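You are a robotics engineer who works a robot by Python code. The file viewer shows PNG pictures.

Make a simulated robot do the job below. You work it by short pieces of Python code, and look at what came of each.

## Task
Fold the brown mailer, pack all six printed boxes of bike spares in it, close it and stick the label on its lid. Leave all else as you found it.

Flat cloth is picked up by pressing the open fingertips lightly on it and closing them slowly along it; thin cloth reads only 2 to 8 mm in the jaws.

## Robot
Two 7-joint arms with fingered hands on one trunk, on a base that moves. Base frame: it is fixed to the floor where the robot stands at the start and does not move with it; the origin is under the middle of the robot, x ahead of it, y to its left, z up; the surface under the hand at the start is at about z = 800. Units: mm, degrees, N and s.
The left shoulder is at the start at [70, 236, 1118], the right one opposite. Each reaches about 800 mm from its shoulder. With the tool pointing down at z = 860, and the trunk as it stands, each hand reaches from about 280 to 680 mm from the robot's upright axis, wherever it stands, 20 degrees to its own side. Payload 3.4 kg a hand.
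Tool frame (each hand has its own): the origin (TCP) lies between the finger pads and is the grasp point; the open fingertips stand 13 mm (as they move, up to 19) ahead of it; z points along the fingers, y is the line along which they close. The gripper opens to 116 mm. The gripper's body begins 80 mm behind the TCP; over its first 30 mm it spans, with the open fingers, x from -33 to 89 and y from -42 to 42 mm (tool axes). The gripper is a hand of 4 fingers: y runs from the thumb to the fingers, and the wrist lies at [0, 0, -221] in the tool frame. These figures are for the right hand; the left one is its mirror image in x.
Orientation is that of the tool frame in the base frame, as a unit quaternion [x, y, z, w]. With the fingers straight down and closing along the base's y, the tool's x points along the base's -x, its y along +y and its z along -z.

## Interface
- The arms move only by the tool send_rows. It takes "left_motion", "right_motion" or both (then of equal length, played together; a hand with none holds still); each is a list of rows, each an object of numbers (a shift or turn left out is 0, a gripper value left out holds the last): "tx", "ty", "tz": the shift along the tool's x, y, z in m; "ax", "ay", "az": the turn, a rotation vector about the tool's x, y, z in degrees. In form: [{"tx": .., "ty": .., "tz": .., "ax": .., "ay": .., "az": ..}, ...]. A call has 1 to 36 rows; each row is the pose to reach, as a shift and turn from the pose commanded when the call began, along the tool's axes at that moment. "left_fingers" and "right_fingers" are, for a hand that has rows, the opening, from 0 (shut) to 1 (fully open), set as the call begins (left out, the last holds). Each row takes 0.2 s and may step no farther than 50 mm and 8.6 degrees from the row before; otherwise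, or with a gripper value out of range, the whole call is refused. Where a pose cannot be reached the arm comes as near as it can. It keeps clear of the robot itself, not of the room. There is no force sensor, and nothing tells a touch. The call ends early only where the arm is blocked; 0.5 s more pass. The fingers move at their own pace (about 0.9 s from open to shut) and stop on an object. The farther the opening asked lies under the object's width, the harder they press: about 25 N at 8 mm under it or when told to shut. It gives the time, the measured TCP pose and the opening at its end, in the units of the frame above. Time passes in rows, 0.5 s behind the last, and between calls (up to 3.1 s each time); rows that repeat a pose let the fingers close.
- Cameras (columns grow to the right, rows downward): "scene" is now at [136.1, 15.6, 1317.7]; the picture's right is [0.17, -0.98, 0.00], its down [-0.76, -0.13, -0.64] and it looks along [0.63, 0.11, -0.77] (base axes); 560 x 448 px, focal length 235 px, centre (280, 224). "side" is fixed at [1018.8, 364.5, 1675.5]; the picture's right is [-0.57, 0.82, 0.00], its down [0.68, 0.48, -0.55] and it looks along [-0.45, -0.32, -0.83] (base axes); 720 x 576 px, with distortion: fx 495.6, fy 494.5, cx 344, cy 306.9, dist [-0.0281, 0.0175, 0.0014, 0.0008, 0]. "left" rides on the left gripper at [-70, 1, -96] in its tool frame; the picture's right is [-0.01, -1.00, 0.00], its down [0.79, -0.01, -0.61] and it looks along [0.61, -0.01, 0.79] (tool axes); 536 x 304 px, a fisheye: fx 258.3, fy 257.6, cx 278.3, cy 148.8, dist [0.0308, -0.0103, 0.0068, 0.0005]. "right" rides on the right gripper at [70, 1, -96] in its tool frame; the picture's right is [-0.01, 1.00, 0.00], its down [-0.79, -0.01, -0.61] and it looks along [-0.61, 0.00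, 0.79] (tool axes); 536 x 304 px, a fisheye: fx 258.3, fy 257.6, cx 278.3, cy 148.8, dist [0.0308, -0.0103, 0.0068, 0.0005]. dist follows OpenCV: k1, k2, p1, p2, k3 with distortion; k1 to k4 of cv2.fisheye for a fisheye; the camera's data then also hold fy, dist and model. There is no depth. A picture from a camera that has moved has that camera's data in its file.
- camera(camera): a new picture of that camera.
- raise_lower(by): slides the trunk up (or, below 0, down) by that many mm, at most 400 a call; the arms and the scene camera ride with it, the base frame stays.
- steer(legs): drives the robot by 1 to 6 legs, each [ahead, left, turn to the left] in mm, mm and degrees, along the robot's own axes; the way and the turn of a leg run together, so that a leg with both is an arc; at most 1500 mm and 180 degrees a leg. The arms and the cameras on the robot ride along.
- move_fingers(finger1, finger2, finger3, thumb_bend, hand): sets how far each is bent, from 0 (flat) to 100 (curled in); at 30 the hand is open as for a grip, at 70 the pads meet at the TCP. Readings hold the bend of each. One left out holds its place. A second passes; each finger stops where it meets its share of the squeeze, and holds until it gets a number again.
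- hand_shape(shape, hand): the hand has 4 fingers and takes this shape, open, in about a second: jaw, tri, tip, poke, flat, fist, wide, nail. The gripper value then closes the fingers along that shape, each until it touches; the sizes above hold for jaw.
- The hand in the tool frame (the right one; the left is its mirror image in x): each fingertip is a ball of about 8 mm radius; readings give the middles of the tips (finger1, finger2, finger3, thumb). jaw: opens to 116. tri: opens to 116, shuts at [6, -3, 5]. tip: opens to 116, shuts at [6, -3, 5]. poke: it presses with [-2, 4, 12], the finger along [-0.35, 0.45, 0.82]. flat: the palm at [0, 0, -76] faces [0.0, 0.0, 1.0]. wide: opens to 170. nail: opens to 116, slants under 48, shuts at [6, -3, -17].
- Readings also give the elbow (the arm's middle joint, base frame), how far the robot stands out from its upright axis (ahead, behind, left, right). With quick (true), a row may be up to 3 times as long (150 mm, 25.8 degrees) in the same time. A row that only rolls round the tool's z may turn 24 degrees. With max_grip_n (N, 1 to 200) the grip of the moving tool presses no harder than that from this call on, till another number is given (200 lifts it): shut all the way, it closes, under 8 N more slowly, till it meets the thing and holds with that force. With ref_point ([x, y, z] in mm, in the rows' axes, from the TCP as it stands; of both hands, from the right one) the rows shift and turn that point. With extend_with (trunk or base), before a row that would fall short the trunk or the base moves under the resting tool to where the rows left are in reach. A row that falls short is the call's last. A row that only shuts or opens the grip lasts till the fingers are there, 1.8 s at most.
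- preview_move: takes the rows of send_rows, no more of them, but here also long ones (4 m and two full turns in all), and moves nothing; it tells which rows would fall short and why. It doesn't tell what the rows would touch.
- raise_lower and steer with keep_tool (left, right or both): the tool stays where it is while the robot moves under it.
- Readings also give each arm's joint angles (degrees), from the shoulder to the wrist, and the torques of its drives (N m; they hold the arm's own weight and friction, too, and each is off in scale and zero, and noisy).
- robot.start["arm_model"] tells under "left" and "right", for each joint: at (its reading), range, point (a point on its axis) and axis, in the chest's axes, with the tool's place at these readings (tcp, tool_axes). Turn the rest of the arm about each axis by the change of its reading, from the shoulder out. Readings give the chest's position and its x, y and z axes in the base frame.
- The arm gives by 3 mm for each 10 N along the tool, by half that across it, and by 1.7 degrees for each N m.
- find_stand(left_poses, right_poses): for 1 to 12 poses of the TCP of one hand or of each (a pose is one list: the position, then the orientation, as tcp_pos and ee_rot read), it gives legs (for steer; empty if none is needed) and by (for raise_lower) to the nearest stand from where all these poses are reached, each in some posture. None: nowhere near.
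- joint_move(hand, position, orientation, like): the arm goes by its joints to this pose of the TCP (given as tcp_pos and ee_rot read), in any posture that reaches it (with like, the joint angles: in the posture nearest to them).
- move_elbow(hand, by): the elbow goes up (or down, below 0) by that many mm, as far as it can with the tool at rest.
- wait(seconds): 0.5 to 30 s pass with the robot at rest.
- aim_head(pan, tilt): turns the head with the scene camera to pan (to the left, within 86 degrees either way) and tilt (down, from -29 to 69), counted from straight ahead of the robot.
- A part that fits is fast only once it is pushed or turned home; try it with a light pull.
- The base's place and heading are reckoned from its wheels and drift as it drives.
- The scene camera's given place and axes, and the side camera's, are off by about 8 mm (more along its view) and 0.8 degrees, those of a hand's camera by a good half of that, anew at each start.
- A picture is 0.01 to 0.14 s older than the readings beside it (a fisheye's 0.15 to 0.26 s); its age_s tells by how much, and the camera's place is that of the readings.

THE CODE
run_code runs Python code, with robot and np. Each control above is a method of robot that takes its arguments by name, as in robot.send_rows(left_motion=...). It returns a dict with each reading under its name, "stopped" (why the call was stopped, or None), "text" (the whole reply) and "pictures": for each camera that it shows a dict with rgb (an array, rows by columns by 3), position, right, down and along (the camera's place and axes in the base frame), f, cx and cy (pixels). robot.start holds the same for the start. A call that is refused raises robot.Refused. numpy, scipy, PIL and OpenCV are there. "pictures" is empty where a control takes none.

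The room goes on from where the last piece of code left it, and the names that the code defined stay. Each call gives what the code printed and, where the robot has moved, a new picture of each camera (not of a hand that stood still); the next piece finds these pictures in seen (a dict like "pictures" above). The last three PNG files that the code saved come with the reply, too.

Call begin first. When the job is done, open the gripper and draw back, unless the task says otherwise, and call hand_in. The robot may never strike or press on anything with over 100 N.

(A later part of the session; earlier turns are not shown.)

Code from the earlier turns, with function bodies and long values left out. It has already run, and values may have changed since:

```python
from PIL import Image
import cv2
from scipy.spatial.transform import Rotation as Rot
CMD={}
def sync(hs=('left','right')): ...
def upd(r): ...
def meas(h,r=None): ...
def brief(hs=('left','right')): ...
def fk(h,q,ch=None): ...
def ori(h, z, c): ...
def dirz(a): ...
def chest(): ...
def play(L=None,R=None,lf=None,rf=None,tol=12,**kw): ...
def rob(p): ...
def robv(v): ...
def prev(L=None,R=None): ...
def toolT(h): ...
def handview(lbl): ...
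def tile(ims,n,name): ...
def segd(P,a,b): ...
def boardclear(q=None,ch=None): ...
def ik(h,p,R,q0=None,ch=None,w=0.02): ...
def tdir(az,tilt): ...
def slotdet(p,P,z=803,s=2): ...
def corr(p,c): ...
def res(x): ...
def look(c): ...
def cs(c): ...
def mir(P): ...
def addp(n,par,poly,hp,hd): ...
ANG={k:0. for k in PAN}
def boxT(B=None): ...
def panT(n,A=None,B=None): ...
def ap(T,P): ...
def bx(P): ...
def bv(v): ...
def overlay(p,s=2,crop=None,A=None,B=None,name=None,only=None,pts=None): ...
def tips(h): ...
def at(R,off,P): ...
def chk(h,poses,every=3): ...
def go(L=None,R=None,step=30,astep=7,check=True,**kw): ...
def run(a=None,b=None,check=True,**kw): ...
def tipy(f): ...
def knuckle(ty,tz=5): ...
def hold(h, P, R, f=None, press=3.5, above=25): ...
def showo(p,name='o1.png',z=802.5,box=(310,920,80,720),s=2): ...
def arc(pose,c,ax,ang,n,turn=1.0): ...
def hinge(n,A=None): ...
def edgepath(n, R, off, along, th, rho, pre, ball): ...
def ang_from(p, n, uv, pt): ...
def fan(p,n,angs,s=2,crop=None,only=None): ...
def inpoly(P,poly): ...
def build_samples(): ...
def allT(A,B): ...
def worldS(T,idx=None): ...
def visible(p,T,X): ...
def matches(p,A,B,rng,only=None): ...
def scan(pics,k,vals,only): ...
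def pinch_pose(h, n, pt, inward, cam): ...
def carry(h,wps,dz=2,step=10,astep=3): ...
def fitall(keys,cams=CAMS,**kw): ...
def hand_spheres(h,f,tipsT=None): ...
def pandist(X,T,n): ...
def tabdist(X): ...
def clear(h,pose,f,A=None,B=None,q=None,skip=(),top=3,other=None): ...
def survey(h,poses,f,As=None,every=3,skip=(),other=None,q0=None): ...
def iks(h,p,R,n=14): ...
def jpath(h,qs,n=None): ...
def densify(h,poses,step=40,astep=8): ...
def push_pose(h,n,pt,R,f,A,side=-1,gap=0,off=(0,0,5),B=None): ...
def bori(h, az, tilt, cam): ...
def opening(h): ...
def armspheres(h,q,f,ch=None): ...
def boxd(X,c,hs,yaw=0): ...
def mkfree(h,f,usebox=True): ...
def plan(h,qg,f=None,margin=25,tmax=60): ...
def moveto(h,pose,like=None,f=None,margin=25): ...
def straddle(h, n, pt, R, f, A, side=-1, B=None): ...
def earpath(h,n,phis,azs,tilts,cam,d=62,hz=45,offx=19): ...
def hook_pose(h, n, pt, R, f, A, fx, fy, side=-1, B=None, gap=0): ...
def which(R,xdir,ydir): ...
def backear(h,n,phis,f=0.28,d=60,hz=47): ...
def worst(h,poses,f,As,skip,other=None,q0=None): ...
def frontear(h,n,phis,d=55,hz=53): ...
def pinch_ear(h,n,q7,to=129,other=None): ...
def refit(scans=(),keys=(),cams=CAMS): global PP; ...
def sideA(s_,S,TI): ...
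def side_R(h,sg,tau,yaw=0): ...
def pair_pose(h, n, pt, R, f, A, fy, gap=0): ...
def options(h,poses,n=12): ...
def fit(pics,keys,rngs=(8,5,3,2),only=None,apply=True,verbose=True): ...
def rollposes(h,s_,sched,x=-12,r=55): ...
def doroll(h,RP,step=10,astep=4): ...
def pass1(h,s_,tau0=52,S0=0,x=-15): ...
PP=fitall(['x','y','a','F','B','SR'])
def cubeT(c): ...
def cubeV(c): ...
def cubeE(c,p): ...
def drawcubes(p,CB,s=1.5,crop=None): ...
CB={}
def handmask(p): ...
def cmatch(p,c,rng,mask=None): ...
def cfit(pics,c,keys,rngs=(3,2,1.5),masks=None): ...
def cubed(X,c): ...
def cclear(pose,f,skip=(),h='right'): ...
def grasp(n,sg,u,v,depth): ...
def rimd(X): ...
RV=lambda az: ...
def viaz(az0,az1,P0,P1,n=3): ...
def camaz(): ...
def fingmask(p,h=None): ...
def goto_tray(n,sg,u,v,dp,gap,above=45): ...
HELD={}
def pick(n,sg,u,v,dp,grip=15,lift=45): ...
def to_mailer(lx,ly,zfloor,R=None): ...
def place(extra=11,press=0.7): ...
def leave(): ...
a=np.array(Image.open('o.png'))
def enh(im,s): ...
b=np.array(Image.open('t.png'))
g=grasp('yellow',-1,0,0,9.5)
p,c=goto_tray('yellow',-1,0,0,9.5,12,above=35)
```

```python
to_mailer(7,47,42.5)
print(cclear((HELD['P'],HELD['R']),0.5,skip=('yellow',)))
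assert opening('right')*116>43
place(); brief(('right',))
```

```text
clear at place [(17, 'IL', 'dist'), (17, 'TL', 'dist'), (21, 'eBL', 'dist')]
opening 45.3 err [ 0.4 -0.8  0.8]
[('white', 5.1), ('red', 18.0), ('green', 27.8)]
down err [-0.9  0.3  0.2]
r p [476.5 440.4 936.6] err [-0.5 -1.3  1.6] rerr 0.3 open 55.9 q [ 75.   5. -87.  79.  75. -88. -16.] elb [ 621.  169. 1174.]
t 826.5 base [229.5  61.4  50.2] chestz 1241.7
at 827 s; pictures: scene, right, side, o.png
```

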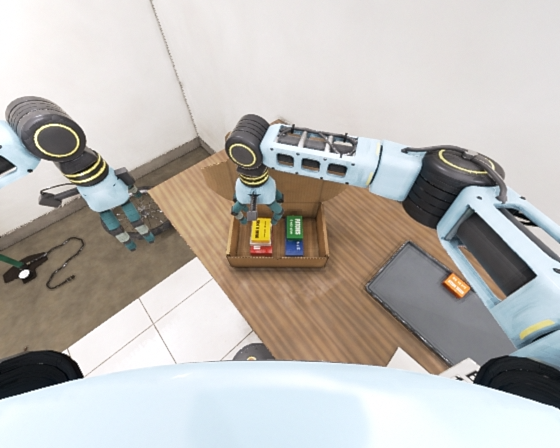

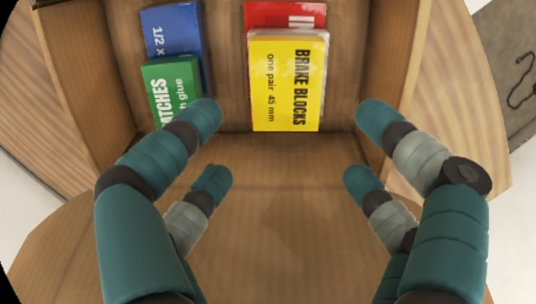

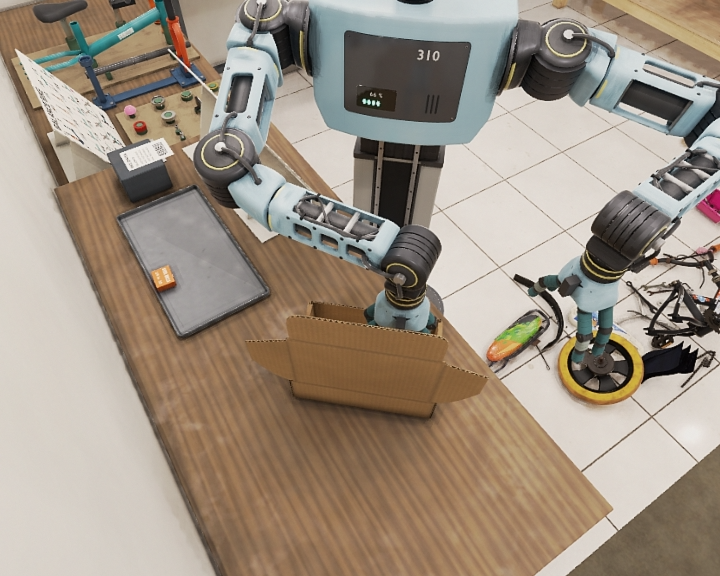

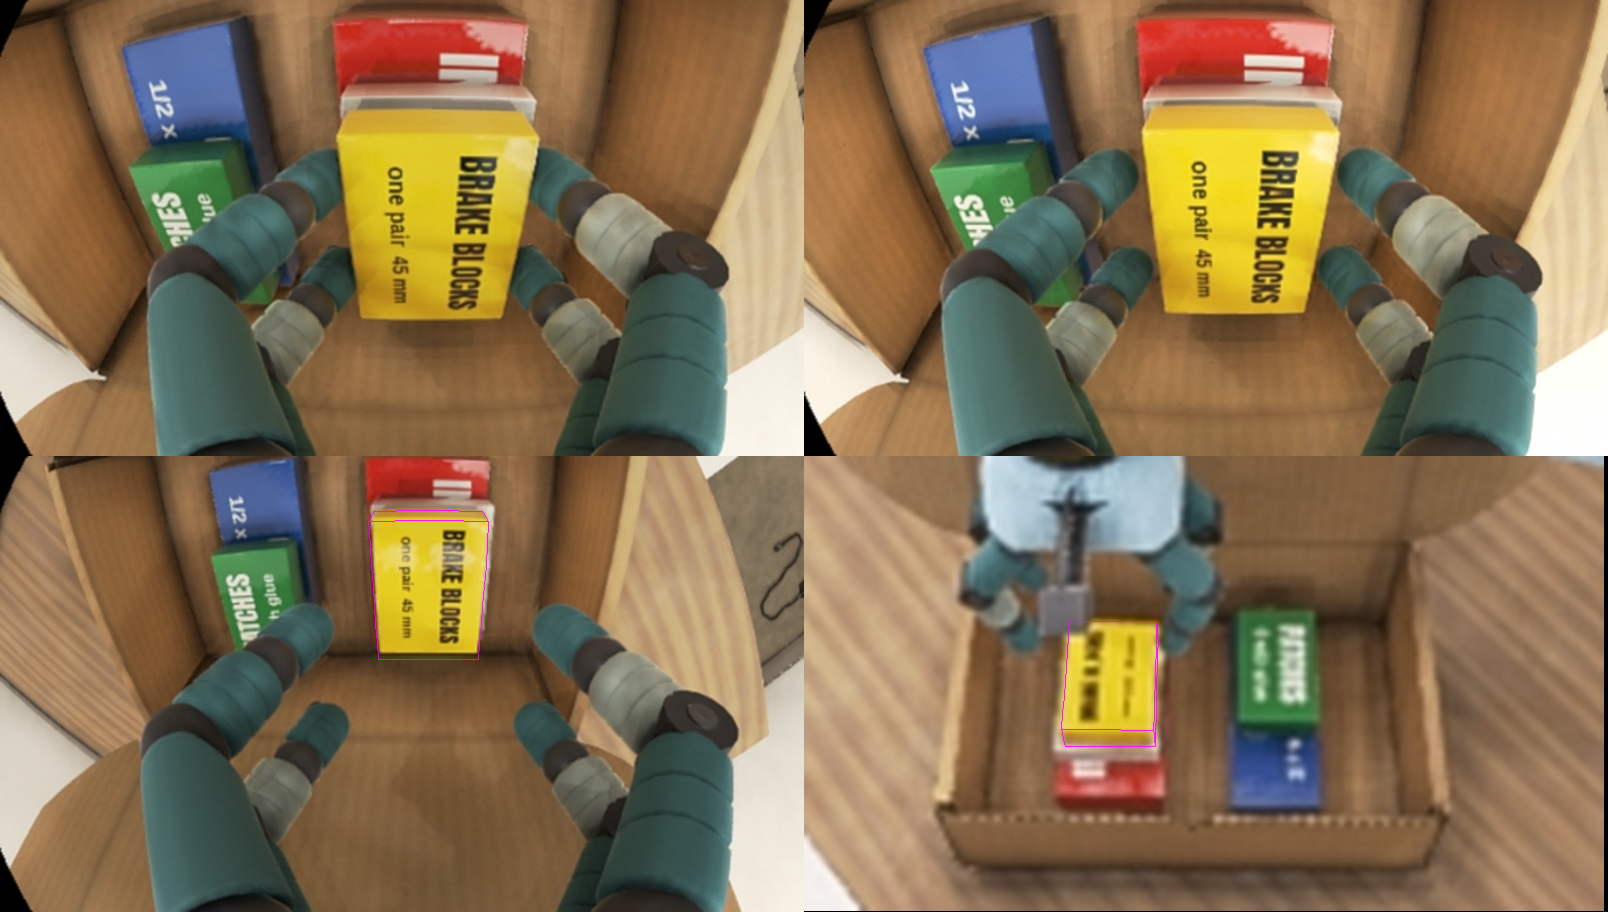

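```python
leave()
go(R=viaz(camaz(),177.2,CMD['right'][0],np.array([715,130,905.]))+[(np.array([782,2,880.]),RV(177.2))],step=45,astep=8.4)
def tipsT(h):
    P,R=meas(h); return R.inv().apply(tips(h)-P).round(1).tolist()
for sh in ('tri','tip'):
    upd(robot.hand_shape(shape=sh,hand='right')); print(sh,tipsT('right'))
    for f in (.55,.4):
        play(R=[CMD['right']]*3,rf=f); print('  ',f,round(opening('right')*116,1),tipsT('right'))
```

```text
tri [[18.5, 65.0, 5.6], [-19.4, 65.0, 4.2], [-19.5, -64.6, 5.2], [17.7, -65.1, 5.6]]
   0.55 63.3 [[18.6, 40.3, 4.6], [-19.1, 38.5, 4.4], [-19.3, -38.9, 4.1], [18.6, -39.7, 4.2]]
   0.4 47.0 [[18.4, 31.4, 4.1], [-19.5, 31.6, 4.4], [-18.6, -31.1, 4.1], [18.0, -30.4, 3.2]]
tip [[19.4, 63.5, 4.5], [-19.2, 64.2, 4.9], [-19.0, -64.6, 5.1], [17.9, -63.5, 4.9]]
   0.55 63.5 [[18.5, 39.9, 4.8], [-18.3, 41.1, 5.2], [-19.1, -40.1, 4.3], [17.8, -40.5, 4.4]]
   0.4 46.2 [[18.6, 31.2, 5.0], [-19.3, 30.5, 5.6], [-19.3, -30.9, 5.0], [18.1, -31.5, 5.7]]
at 840 s; pictures: scene, right, side
```

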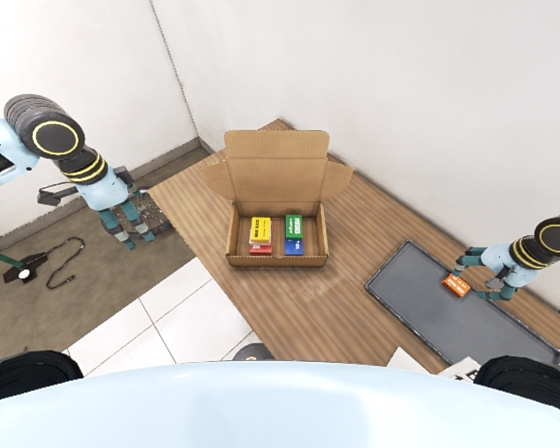

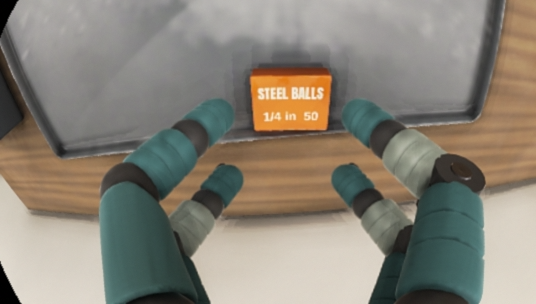

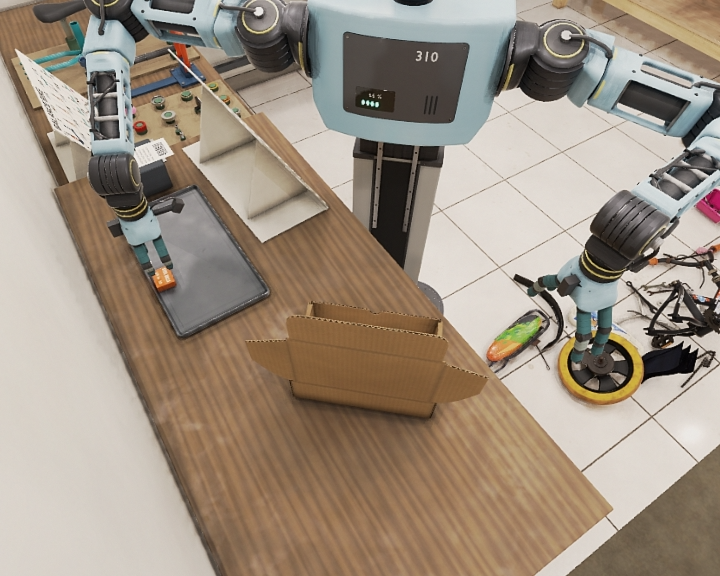

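```python
upd(robot.hand_shape(shape='jaw',hand='right'))
p=look('right'); c=cfit([p],CB['orange'],['x','y','a'],masks=[fingmask(p)]); print([round(c[k]-CB['orange'][k],1) for k in 'xya'])
c=CB['orange']; az=c['a']+90; P=np.array([c['x'],c['y'],c['z0']+c['H']-8+5])+dirz(az)*21; R=RV(az)
print(cclear((P,R),.53))
go(R=[(P+[0,0,30],R)],rf=.53); e=meas('right')[0]-CMD['right'][0]; e[2]=0
go(R=[(P-e,R)],step=10); a=look('right')
play(R=[CMD['right']]*4,rf=.36,max_grip_n=8); print(tipsT('right'))
go(R=[(P-e+dirz(az)*45,R)],step=9); b=look('right')
play(R=[CMD['right']]*3,rf=.55)
go(R=[(CMD['right'][0]+[0,0,45],R)])
d_=dirz(az)*45; c.update(x=c['x']+d_[0],y=c['y']+d_[1])
upd(robot.wait(seconds=.5)); p=look('right'); c2=cfit([p],c,['x','y','a'],(5,3,2),masks=[fingmask(p)]); print([round(c2[k]-c[k],1) for k in 'xya'])
tile([overlay(a,1.5,only=[]),overlay(b,1.5,only=[]),drawcubes(p,{'o':c2},1.5)],2,'o.png')
```

```text
[0.4, 1.7, 0.6]
[('orange', 6.1), ('rim', 12.1), ('blue', 330.8)]
[[19.3, 29.2, 4.1], [-19.0, 31.3, 5.2], [-18.5, -31.3, 5.4], [17.8, -29.2, 5.4]]
[np.float64(0.1), np.float64(1.4), 0.5]
at 850 s; pictures: scene, right, side, o.png
```

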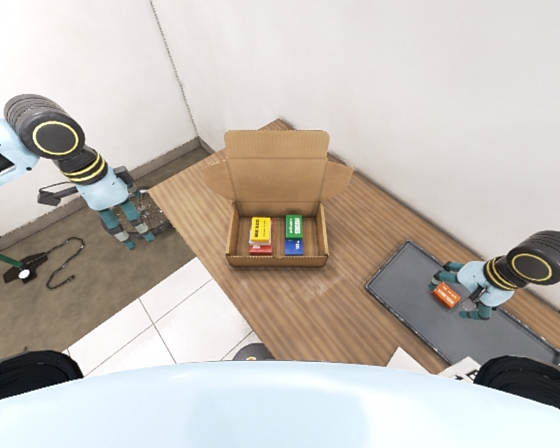

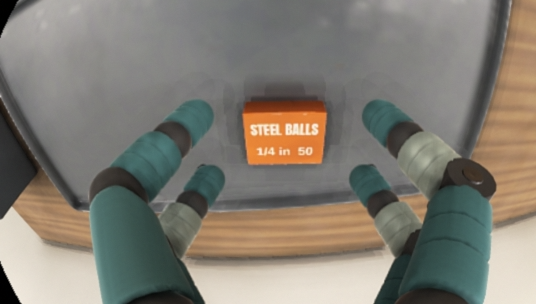

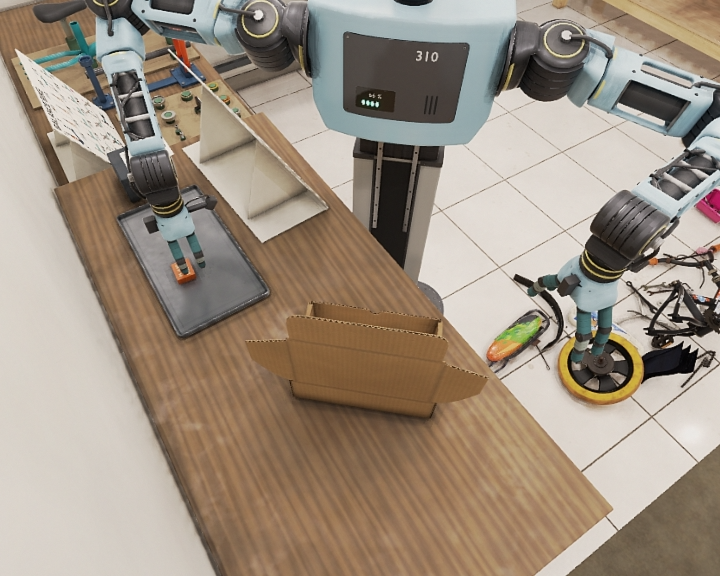

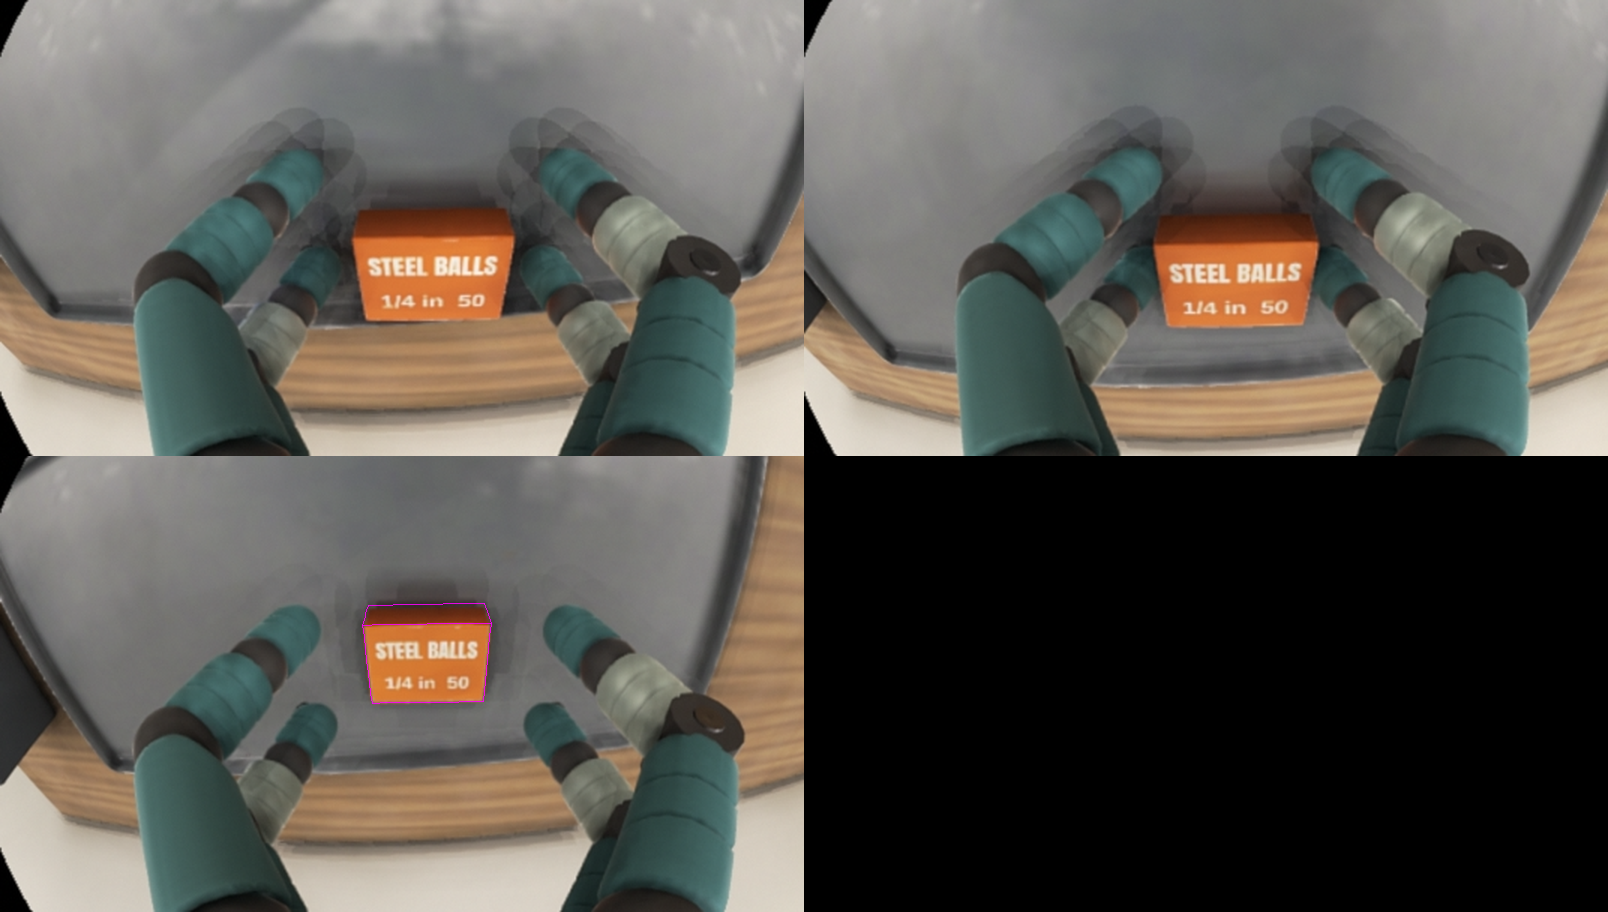

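```python
CB['orange']=c2
p,c=goto_tray('orange',1,0,0,8.5,12,above=30)
drawcubes(p,{'b':CB['orange']},2.5).save('t.png')
assert np.hypot(c['x']-CB['orange']['x'],c['y']-CB['orange']['y'])<3.5
CB['orange'].update(x=(c['x']+c2['x'])/2,y=(c['y']+c2['y'])/2)
pick('orange',1,0,0,8.5,grip=10)
```

```text
refit delta [-0.4, -0.3, -0.1] err [-2.5 -2.7  0.3] board 125 [ 60. 101. -98. 122.  73. -56.  79.]
down err [ 0.8  2.  -0.5] board 121
opening 36.5 tips tool [[18.6, 25.8, 4.3], [-19.4, 25.0, 4.1], [-19.4, -25.4, 4.2], [19.2, -24.5, 3.6]]
opening after lift 36.5
at 860 s; pictures: scene, right, side, t.png, o.png
```

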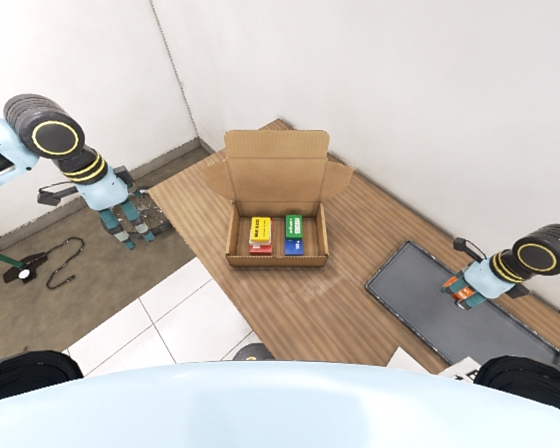

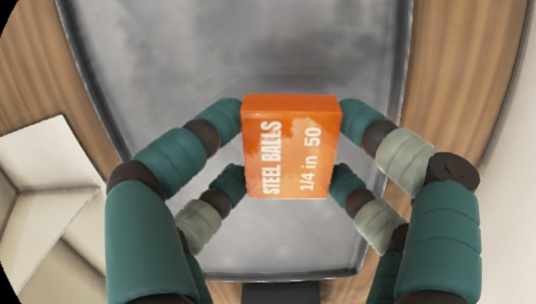

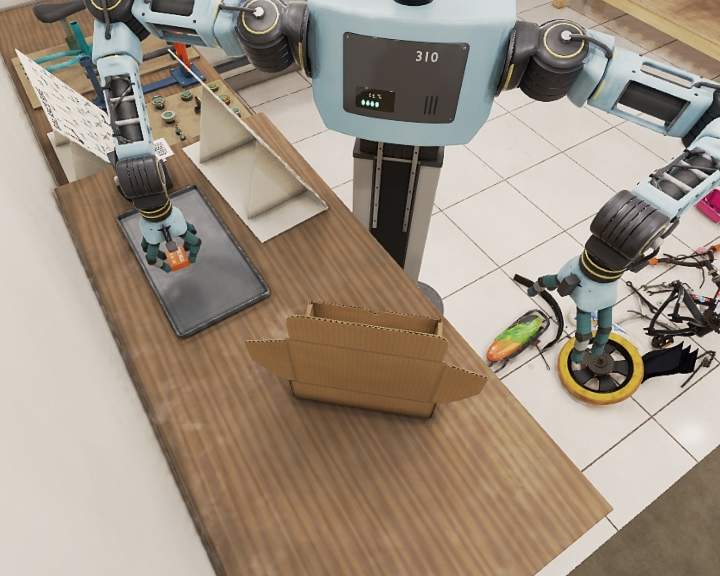

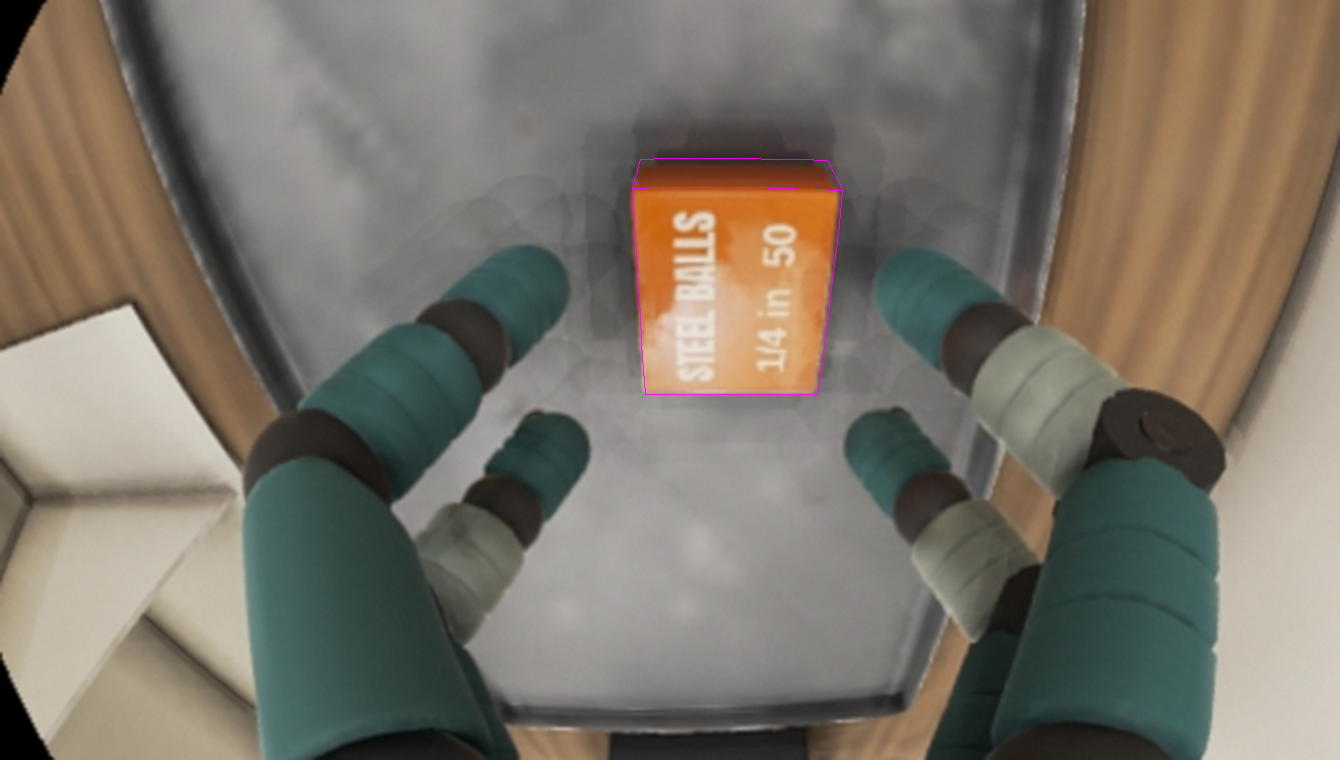

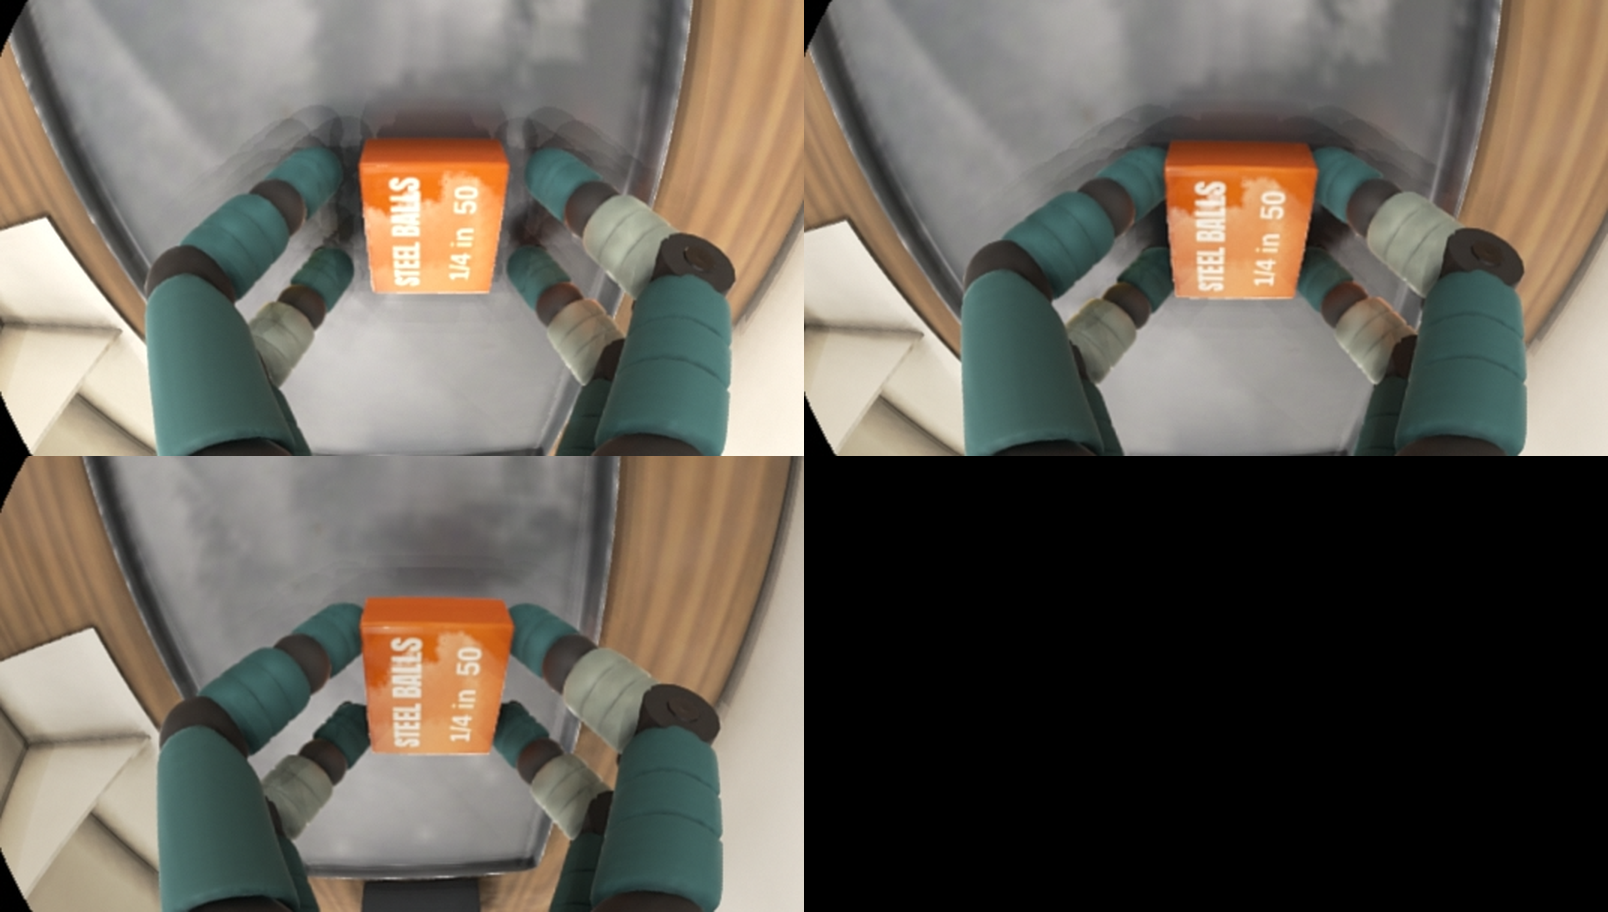

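```python
to_mailer(23,-46,39.5)
print(cclear((HELD['P'],HELD['R']),0.42,skip=('orange',)))
assert opening('right')*116>34
place(); brief(('right',))
```

```text
clear at place [(15, 'tuck', 'wrist'), (16, 'IR', 'dist'), (16, 'TR', 'dist')]
opening 35.4 err [-1.7 -1.2  0.4]
[('green', 4.3), ('yellow', 17.7), ('blue', 18.4)]
down err [0.4 0.2 0.8]
r p [560.  394.4 935.6] err [-0.9 -0.6  0.6] rerr 0.2 open 45.5 q [ 76.  22. -88.  90.  77. -87. -22.] elb [ 677.  111. 1178.]
t 873.5 base [229.5  61.4  50.2] chestz 1242.3
at 874 s; pictures: scene, right, side, o.png
```

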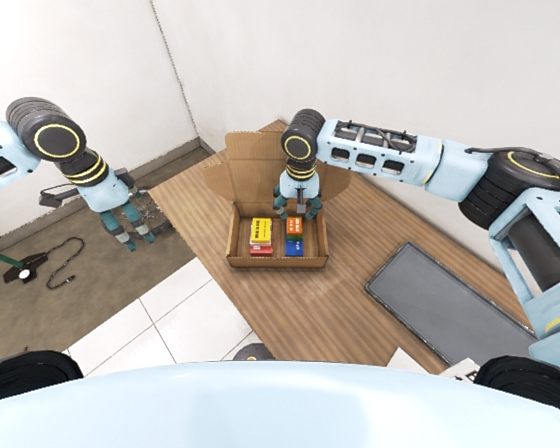

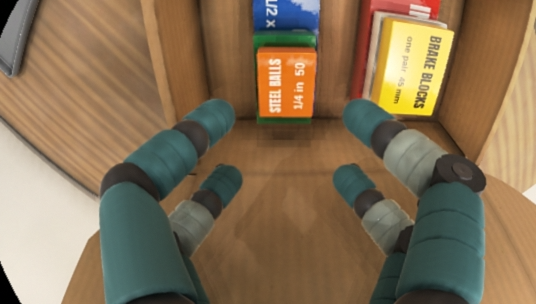

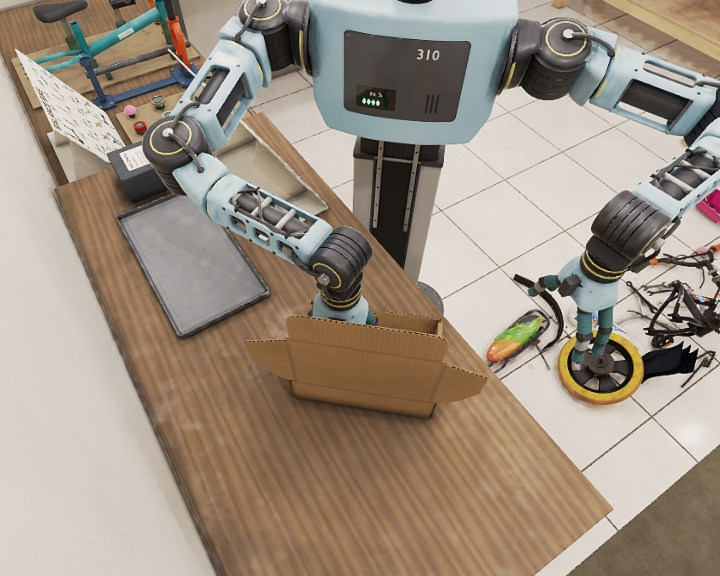

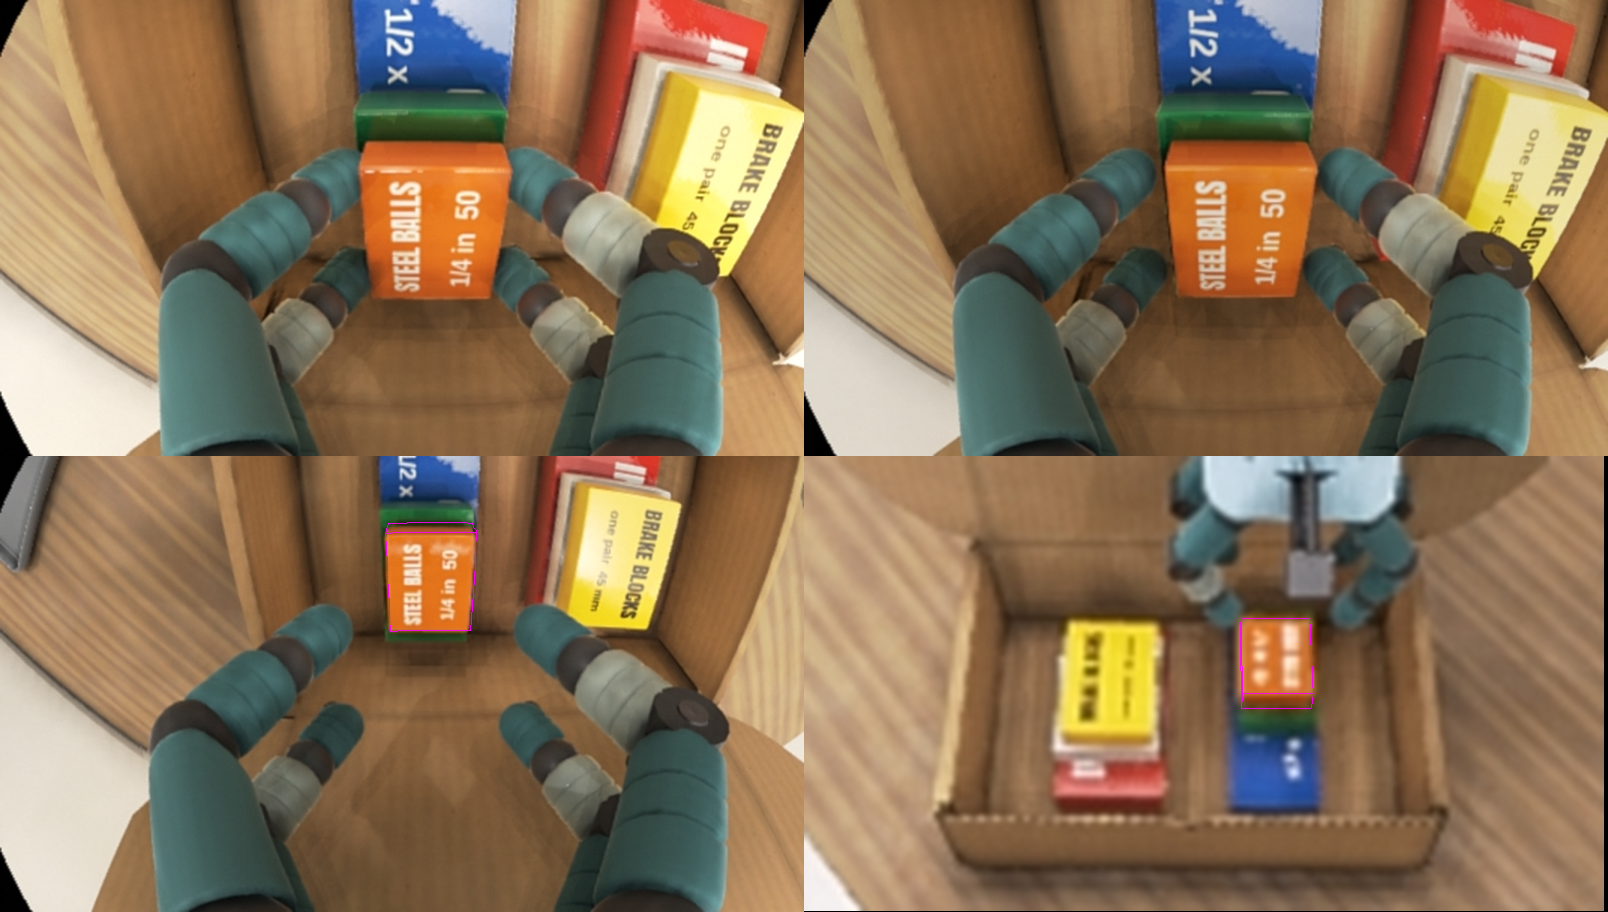

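```python
go(R=[(bx([-30,-90,170]),CMD['right'][1])],step=45)
upd(robot.raise_lower(by=60)); sync()
upd(robot.wait(seconds=.5))
refit(keys=['F','B','lid','tuck','flL','flR'])
def tuckpinch(h,y,s,side_tilt,cam,A=None,lean=0):
    T=panT('tuck',A); sg=1 if h=='left' else -1
    z=np.array([-np.cos(np.radians(side_tilt)),-sg*np.sin(np.radians(side_tilt)),0]); R=ori(h,T[:3,:3]@z,T[:3,:3]@np.array([0,cam,0.]))
    R=Rot.from_rotvec(hinge('tuck',A)[1]*np.radians(lean))*R
    return ap(T,[319+s,y,0])-R.apply([0,0,5]),R
for h,y in (('right',-45),('left',45)):
    for st in (0,25):
        for cam in (-1,1):
            ps=tuckpinch(h,y,42,st,cam); print(h,st,cam); options(h,[ps,ps],6)
```

```text
fit {'x': 510.0, 'y': 406.3, 'a': 50.6, 'F': 87.4, 'B': 87.5, 'lid': 0.8, 'tuck': 0.4, 'flL': -1.4, 'flR': 0.8} n [289, 350, 293, 438]
right 0 -1
   [  74.    9.  -63.   68.   66. -106. -129.] -> [  74.    9.  -63.   68.   66. -106. -129.] err 0.0 margin 9 jump 0 elb [ 639.  156. 1238.]
right 0 1
   [  65.    3.  -47.   68.   49. -114.   46.] -> [  65.    3.  -47.   68.   49. -114.   46.] err 0.0 margin 1 jump 0 elb [ 613.  165. 1204.]
   [ 119.    1. -137.   68.  140.  -67.   42.] -> [ 119.    1. -137.   68.  140.  -67.   42.] err 0.0 margin 10 jump 0 elb [ 603.  165. 1412.]
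   [ 83.  12. -77.  68.  80. -98.  54.] -> [ 83.  12. -77.  68.  80. -98.  54.] err 0.0 margin 17 jump 0 elb [ 651.  152. 1273.]
right 25 -1
   [ 103.   27. -112.   79.  -55.   60.   40.] -> [ 103.   27. -112.   79.  -55.   60.   40.] err 0.0 margin 35 jump 0 elb [ 692.   91. 1348.]
   [  60.   19.  -46.   79.   73.  -96. -134.] -> [  60.   19.  -46.   79.   73.  -96. -134.] err 0.0 margin 19 jump 0 elb [ 662.  102. 1186.]
right 25 1
   [  50.    4.  -23.   79.   48. -111.   37.] -> [  50.    4.  -23.   79.   48. -111.   37.] err 0.0 margin 4 jump 0 elb [ 603.  132. 1143.]
   [ 75.  27. -71.  79.  92. -82.  48.] -> [ 75.  27. -71.  79.  92. -82.  48.] err 0.0 margin 33 jump 0 elb [ 692.   88. 1245.]
left 0 -1
   [ 86.  15. -82.  70.  85. -96.  55.] -> [ 86.  15. -82.  70.  85. -96.  55.] err 0.0 margin 19 jump 0 elb [ 231.  500. 1284.]
left 0 1
   [  65.    5.  -48.   70.   51. -114. -133.] -> [  65.    5.  -48.   70.   51. -114. -133.] err 0.0 margin 1 jump 0 elb [ 252.  465. 1203.]
   [ 85.  15. -81.  70. -96.  96.  55.] -> [ 85.  15. -81.  70. -96.  96.  55.] err 0.0 margin 19 jump 0 elb [ 232.  500. 1281.]
left 25 -1
   [  67.   26.  -57.   80.  -97.   89. -132.] -> [  67.   26.  -57.   80.  -97.   89. -132.] err 0.0 margin 26 jump 0 elb [ 170.  513. 1212.]
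   [  47.    1.  -17.   80.   42. -114.   34.] -> [  47.    1.  -17.   80.   42. -114.   34.] err 0.0 margin 1 jump 0 elb [ 236.  429. 1135.]
   [ 66.  26. -56.  80.  82. -90.  47.] -> [ 66.  26. -56.  80.  82. -90.  47.] err 0.0 margin 25 jump 0 elb [ 172.  511. 1209.]
left 25 1
   [ 74.  29. -68.  80. -89.  83.  48.] -> [ 74.  29. -68.  80. -89.  83.  48.] err 0.0 margin 32 jump 0 elb [ 163.  523. 1239.]
   [  47.    1.  -17.   80.   42. -114. -146.] -> [  47.    1.  -17.   80.   42. -114. -146.] err 0.0 margin 1 jump 0 elb [ 236.  429. 1135.]
   [  57.   18.  -41.   80. -111.   99.   45.] -> [  57.   18.  -41.   80. -111.   99.   45.] err 0.0 margin 16 jump 0 elb [ 189.  488. 1174.]
at 876 s; pictures: scene, right, left, side
```

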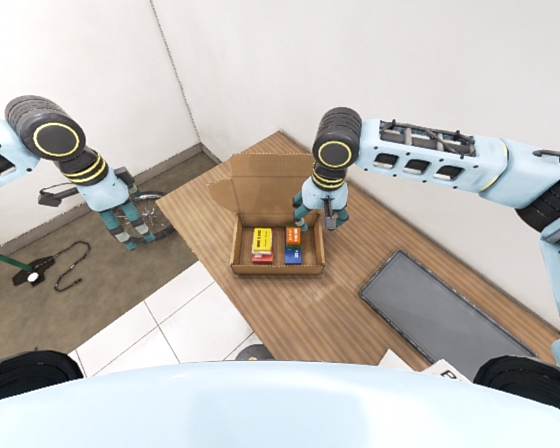

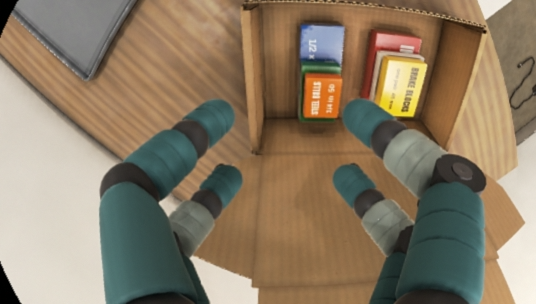

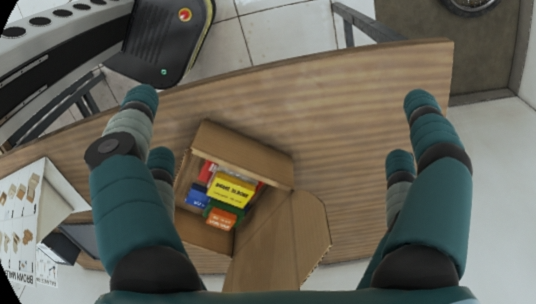

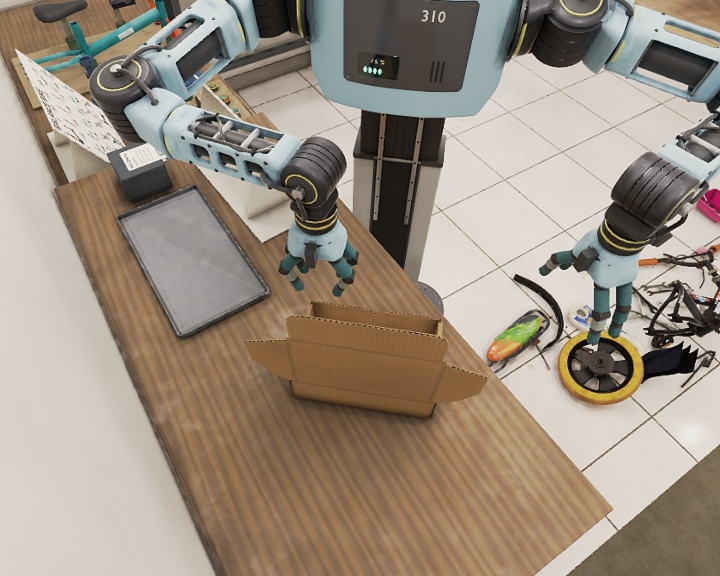

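```python
def flappath(h,ths,x=272,d=50,hmax=100,tilt=12,gap=0):
    sg=1 if h=='left' else -1; n='flL' if sg>0 else 'flR'; out=[]; As=[]
    for th in ths:
        A=dict(ANG); A[n]=th; az=180+sg*min(max(th,0),hmax)
        R=bori(h,180+sg*min(th,hmax),tilt,dirz(az))
        out.append(push_pose(h,n,(x,sg*(117.5+d)),R,0.0,A,side=-1,gap=gap,off=(-19*sg,0,5))); As.append(A)
    return out,As
ths=np.arange(0,136,7.5)
tpR=tuckpinch('right',-50,42,25,1); tpL=tuckpinch('left',50,42,25,-1)
for h,o in (('left',tpR),('right',tpL)):
    ps,As=flappath(h,ths); n='flL' if h=='left' else 'flR'
    print(h); q=survey(h,ps,0.0,As,every=3,skip=((n,'tip'),),other=(o,0.0))
    print([np.round(ap(np.linalg.inv(boxT()),p[0])).tolist() for p in ps[::3]])
```

```text
left
0 e 0.0 0.0 [ 74.  18. -76.  49.  79. -97. -60.] [(1, 'flL', 'dist'), (8, 'lid', 'dist'), (13, 'tuck', 'dist')]
3 e 0.0 0.0 [ 71.  28. -73.  63.  81. -96. -34.] [(1, 'flL', 'dist'), (8, 'lid', 'dist'), (14, 'tuck', 'dist')]
6 e 0.0 0.0 [ 67.  36. -70.  76.  82. -93.  -7.] [(2, 'flL', 'dist'), (8, 'lid', 'dist'), (14, 'tuck', 'dist')]
9 e 0.0 0.0 [ 63.  41. -68.  88.  81. -88.  20.] [(2, 'flL', 'dist'), (9, 'lid', 'dist'), (15, 'tuck', 'dist')]
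12 e 0.0 0.0 [ 60.  44. -66.  97.  77. -85.  49.] [(2, 'flL', 'dist'), (9, 'lid', 'dist'), (15, 'tuck', 'dist')]
15 e 0.0 0.0 [ 59.  43. -66. 100.  74. -84.  62.] [(0, 'flL', 'dist'), (4, 'lid', 'dist'), (9, 'tuck', 'dist')]
18 e 0.0 0.0 [ 59.  42. -67. 101.  73. -84.  64.] [(0, 'flL', 'dist'), (6, 'lid', 'dist'), (9, 'tuck', 'dist')]
[[116.0, 168.0, 192.0], [95.0, 175.0, 192.0], [73.0, 173.0, 193.0], [52.0, 163.0, 193.0], [38.0, 146.0, 193.0], [33.0, 129.0, 193.0], [30.0, 120.0, 193.0]]
right
0 e 0.0 0.0 [ 78.  16. -84.  46.  86. -94. -61.] [(1, 'flR', 'dist'), (8, 'lid', 'dist'), (13, 'tuck', 'dist')]
3 e 0.0 0.0 [ 76.  26. -82.  61.  88. -92. -34.] [(1, 'flR', 'dist'), (8, 'lid', 'dist'), (14, 'tuck', 'dist')]
6 e 0.0 0.0 [ 73.  35. -80.  75.  89. -88.  -7.] [(2, 'flR', 'dist'), (8, 'lid', 'dist'), (14, 'tuck', 'dist')]
9 e 0.0 0.0 [ 71.  41. -79.  87.  87. -83.  21.] [(2, 'flR', 'dist'), (9, 'lid', 'dist'), (15, 'tuck', 'dist')]
12 e 0.0 0.0 [ 69.  44. -79.  96.  82. -79.  50.] [(2, 'flR', 'dist'), (9, 'lid', 'dist'), (15, 'tuck', 'dist')]
15 e 0.0 0.0 [ 69.  43. -79.  99.  79. -78.  64.] [(0, 'flR', 'dist'), (4, 'lid', 'dist'), (9, 'tuck', 'dist')]
18 e 0.0 0.0 [ 69.  42. -79. 100.  79. -78.  65.] [(0, 'flR', 'dist'), (6, 'lid', 'dist'), (9, 'tuck', 'dist')]
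[[116.0, -167.0, 192.0], [95.0, -175.0, 192.0], [73.0, -173.0, 193.0], [52.0, -163.0, 193.0], [38.0, -146.0, 193.0], [33.0, -129.0, 193.0], [30.0, -120.0, 193.0]]
at 876 s; pictures: none, as the robot has not moved
```

```python
def flappath(h,ths,x=272,d=50,gap=0):
    sg=1 if h=='left' else -1; n='flL' if sg>0 else 'flR'; out=[]; As=[]
    for th in ths:
        A=dict(ANG); A[n]=th; az=180+sg*th; tilt=np.interp(th,[0,120],[12,26])
        R=bori(h,az,tilt,dirz(az))
        out.append(push_pose(h,n,(x,sg*(117.5+d)),R,0.0,A,side=-1,gap=gap,off=(-19*sg,0,5))); As.append(A)
    return out,As
ths=np.arange(0,143,7.5)
for h,o in (('left',tpR),('right',tpL)):
    ps,As=flappath(h,ths,d=52); n='flL' if h=='left' else 'flR'
    print(h); q=survey(h,ps,0.0,As,every=3,skip=((n,'tip'),),other=(o,0.0))
    print([np.round(ap(np.linalg.inv(boxT()),p[0])).tolist() for p in ps[::3]])
```

```text
left
0 e 0.0 0.0 [ 74.  19. -76.  49.  79. -97. -61.] [(1, 'flL', 'dist'), (9, 'lid', 'dist'), (14, 'tuck', 'dist')]
3 e 0.0 0.0 [ 71.  26. -73.  59.  83. -97. -36.] [(2, 'flL', 'dist'), (11, 'lid', 'dist'), (16, 'tuck', 'dist')]
6 e 0.0 0.0 [ 66.  35. -69.  71.  86. -94. -11.] [(3, 'flL', 'dist'), (12, 'lid', 'dist'), (18, 'tuck', 'dist')]
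9 e 0.0 0.0 [ 61.  43. -66.  85.  88. -86.  15.] [(3, 'flL', 'dist'), (14, 'lid', 'dist'), (20, 'tuck', 'dist')]
12 e 0.0 0.0 [ 55.  49. -64.  98.  85. -76.  42.] [(4, 'flL', 'dist'), (16, 'lid', 'dist'), (22, 'tuck', 'dist')]
15 e 0.0 0.0 [ 50.  51. -62. 108.  74. -68.  72.] [(5, 'flL', 'dist'), (17, 'lid', 'dist'), (23, 'tuck', 'dist')]
18 e 0.0 0.0 [ 47.  47. -62. 115.  56. -71. 105.] [(5, 'flL', 'dist'), (18, 'lid', 'dist'), (20, 'tuck', 'cam')]
19 e 0.0 0.0 [ 47.  45. -62. 115.  50. -74. 115.] [(5, 'flL', 'dist'), (16, 'tuck', 'cam'), (18, 'lid', 'dist')]
[[116.0, 170.0, 192.0], [94.0, 177.0, 191.0], [71.0, 175.0, 191.0], [51.0, 164.0, 190.0], [36.0, 146.0, 190.0], [29.0, 124.0, 189.0], [31.0, 101.0, 188.0]]
right
0 e 0.0 0.0 [ 78.  17. -84.  46.  86. -94. -61.] [(1, 'flR', 'dist'), (9, 'lid', 'dist'), (14, 'tuck', 'dist')]
3 e 0.0 0.0 [ 76.  25. -82.  57.  90. -94. -36.] [(2, 'flR', 'dist'), (11, 'lid', 'dist'), (16, 'tuck', 'dist')]
6 e 0.0 0.0 [ 73.  34. -79.  70.  93. -89. -11.] [(3, 'flR', 'dist'), (12, 'lid', 'dist'), (18, 'tuck', 'dist')]
9 e 0.0 0.0 [ 69.  42. -77.  84.  94. -81.  15.] [(3, 'flR', 'dist'), (14, 'lid', 'dist'), (20, 'tuck', 'dist')]
12 e 0.0 0.0 [ 65.  49. -76.  97.  90. -71.  42.] [(4, 'flR', 'dist'), (16, 'lid', 'dist'), (22, 'tuck', 'dist')]
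15 e 0.0 0.0 [ 62.  52. -76. 108.  78. -63.  74.] [(5, 'flR', 'dist'), (17, 'lid', 'dist'), (23, 'tuck', 'dist')]
18 e 0.0 0.0 [ 58.  48. -75. 114.  59. -65. 109.] [(5, 'flR', 'dist'), (18, 'lid', 'dist'), (20, 'tuck', 'cam')]
19 e 0.0 0.0 [ 58.  46. -75. 114.  54. -68. 120.] [(5, 'flR', 'dist'), (16, 'tuck', 'cam'), (18, 'lid', 'dist')]
[[116.0, -169.0, 192.0], [94.0, -177.0, 191.0], [71.0, -175.0, 191.0], [51.0, -164.0, 190.0], [36.0, -146.0, 190.0], [29.0, -124.0, 189.0], [31.0, -101.0, 188.0]]
at 876 s; pictures: none, as the robot has not moved
```

```python
tp=tuckpinch('right',-50,40,25,1); pre=(tp[0]-tp[1].apply([0,0,70]),tp[1])
moveto('right',pre,like=[75,27,-71,79,92,-82,48],f=0.4)
upd(robot.wait(seconds=.5))
refit(keys=['B','lid','tuck','flL','flR'])
tile([overlay(PP['right'],1.5),overlay(PP['side'],2.5,(220,230,540,430))],2,'o.png'); brief()
```

```text
fit {'x': 509.1, 'y': 406.1, 'a': 50.5, 'B': 87.6, 'lid': 0.5, 'tuck': -0.1, 'flL': -1.9, 'flR': -0.2} n [298, 234, 275, 459]
l p [ 241.3  568.7 1055.6] err [ 0.4 -0.8  0.7] rerr 0.2 open 115.9 q [  65.   78.  -68.  121.   84.  -90. -110.] elb [ -56.  488. 1278.]
r p [ 630.1  424.6 1147.3] err [-0.9 -0.3 -0. ] rerr 0.3 open 45.5 q [ 82.  33. -69.  81.  98. -87.  48.] elb [ 706.   71. 1277.]
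t 881.7 base [229.5  61.4  50.2] chestz 1302.6
at 882 s; pictures: scene, right, side, o.png
```

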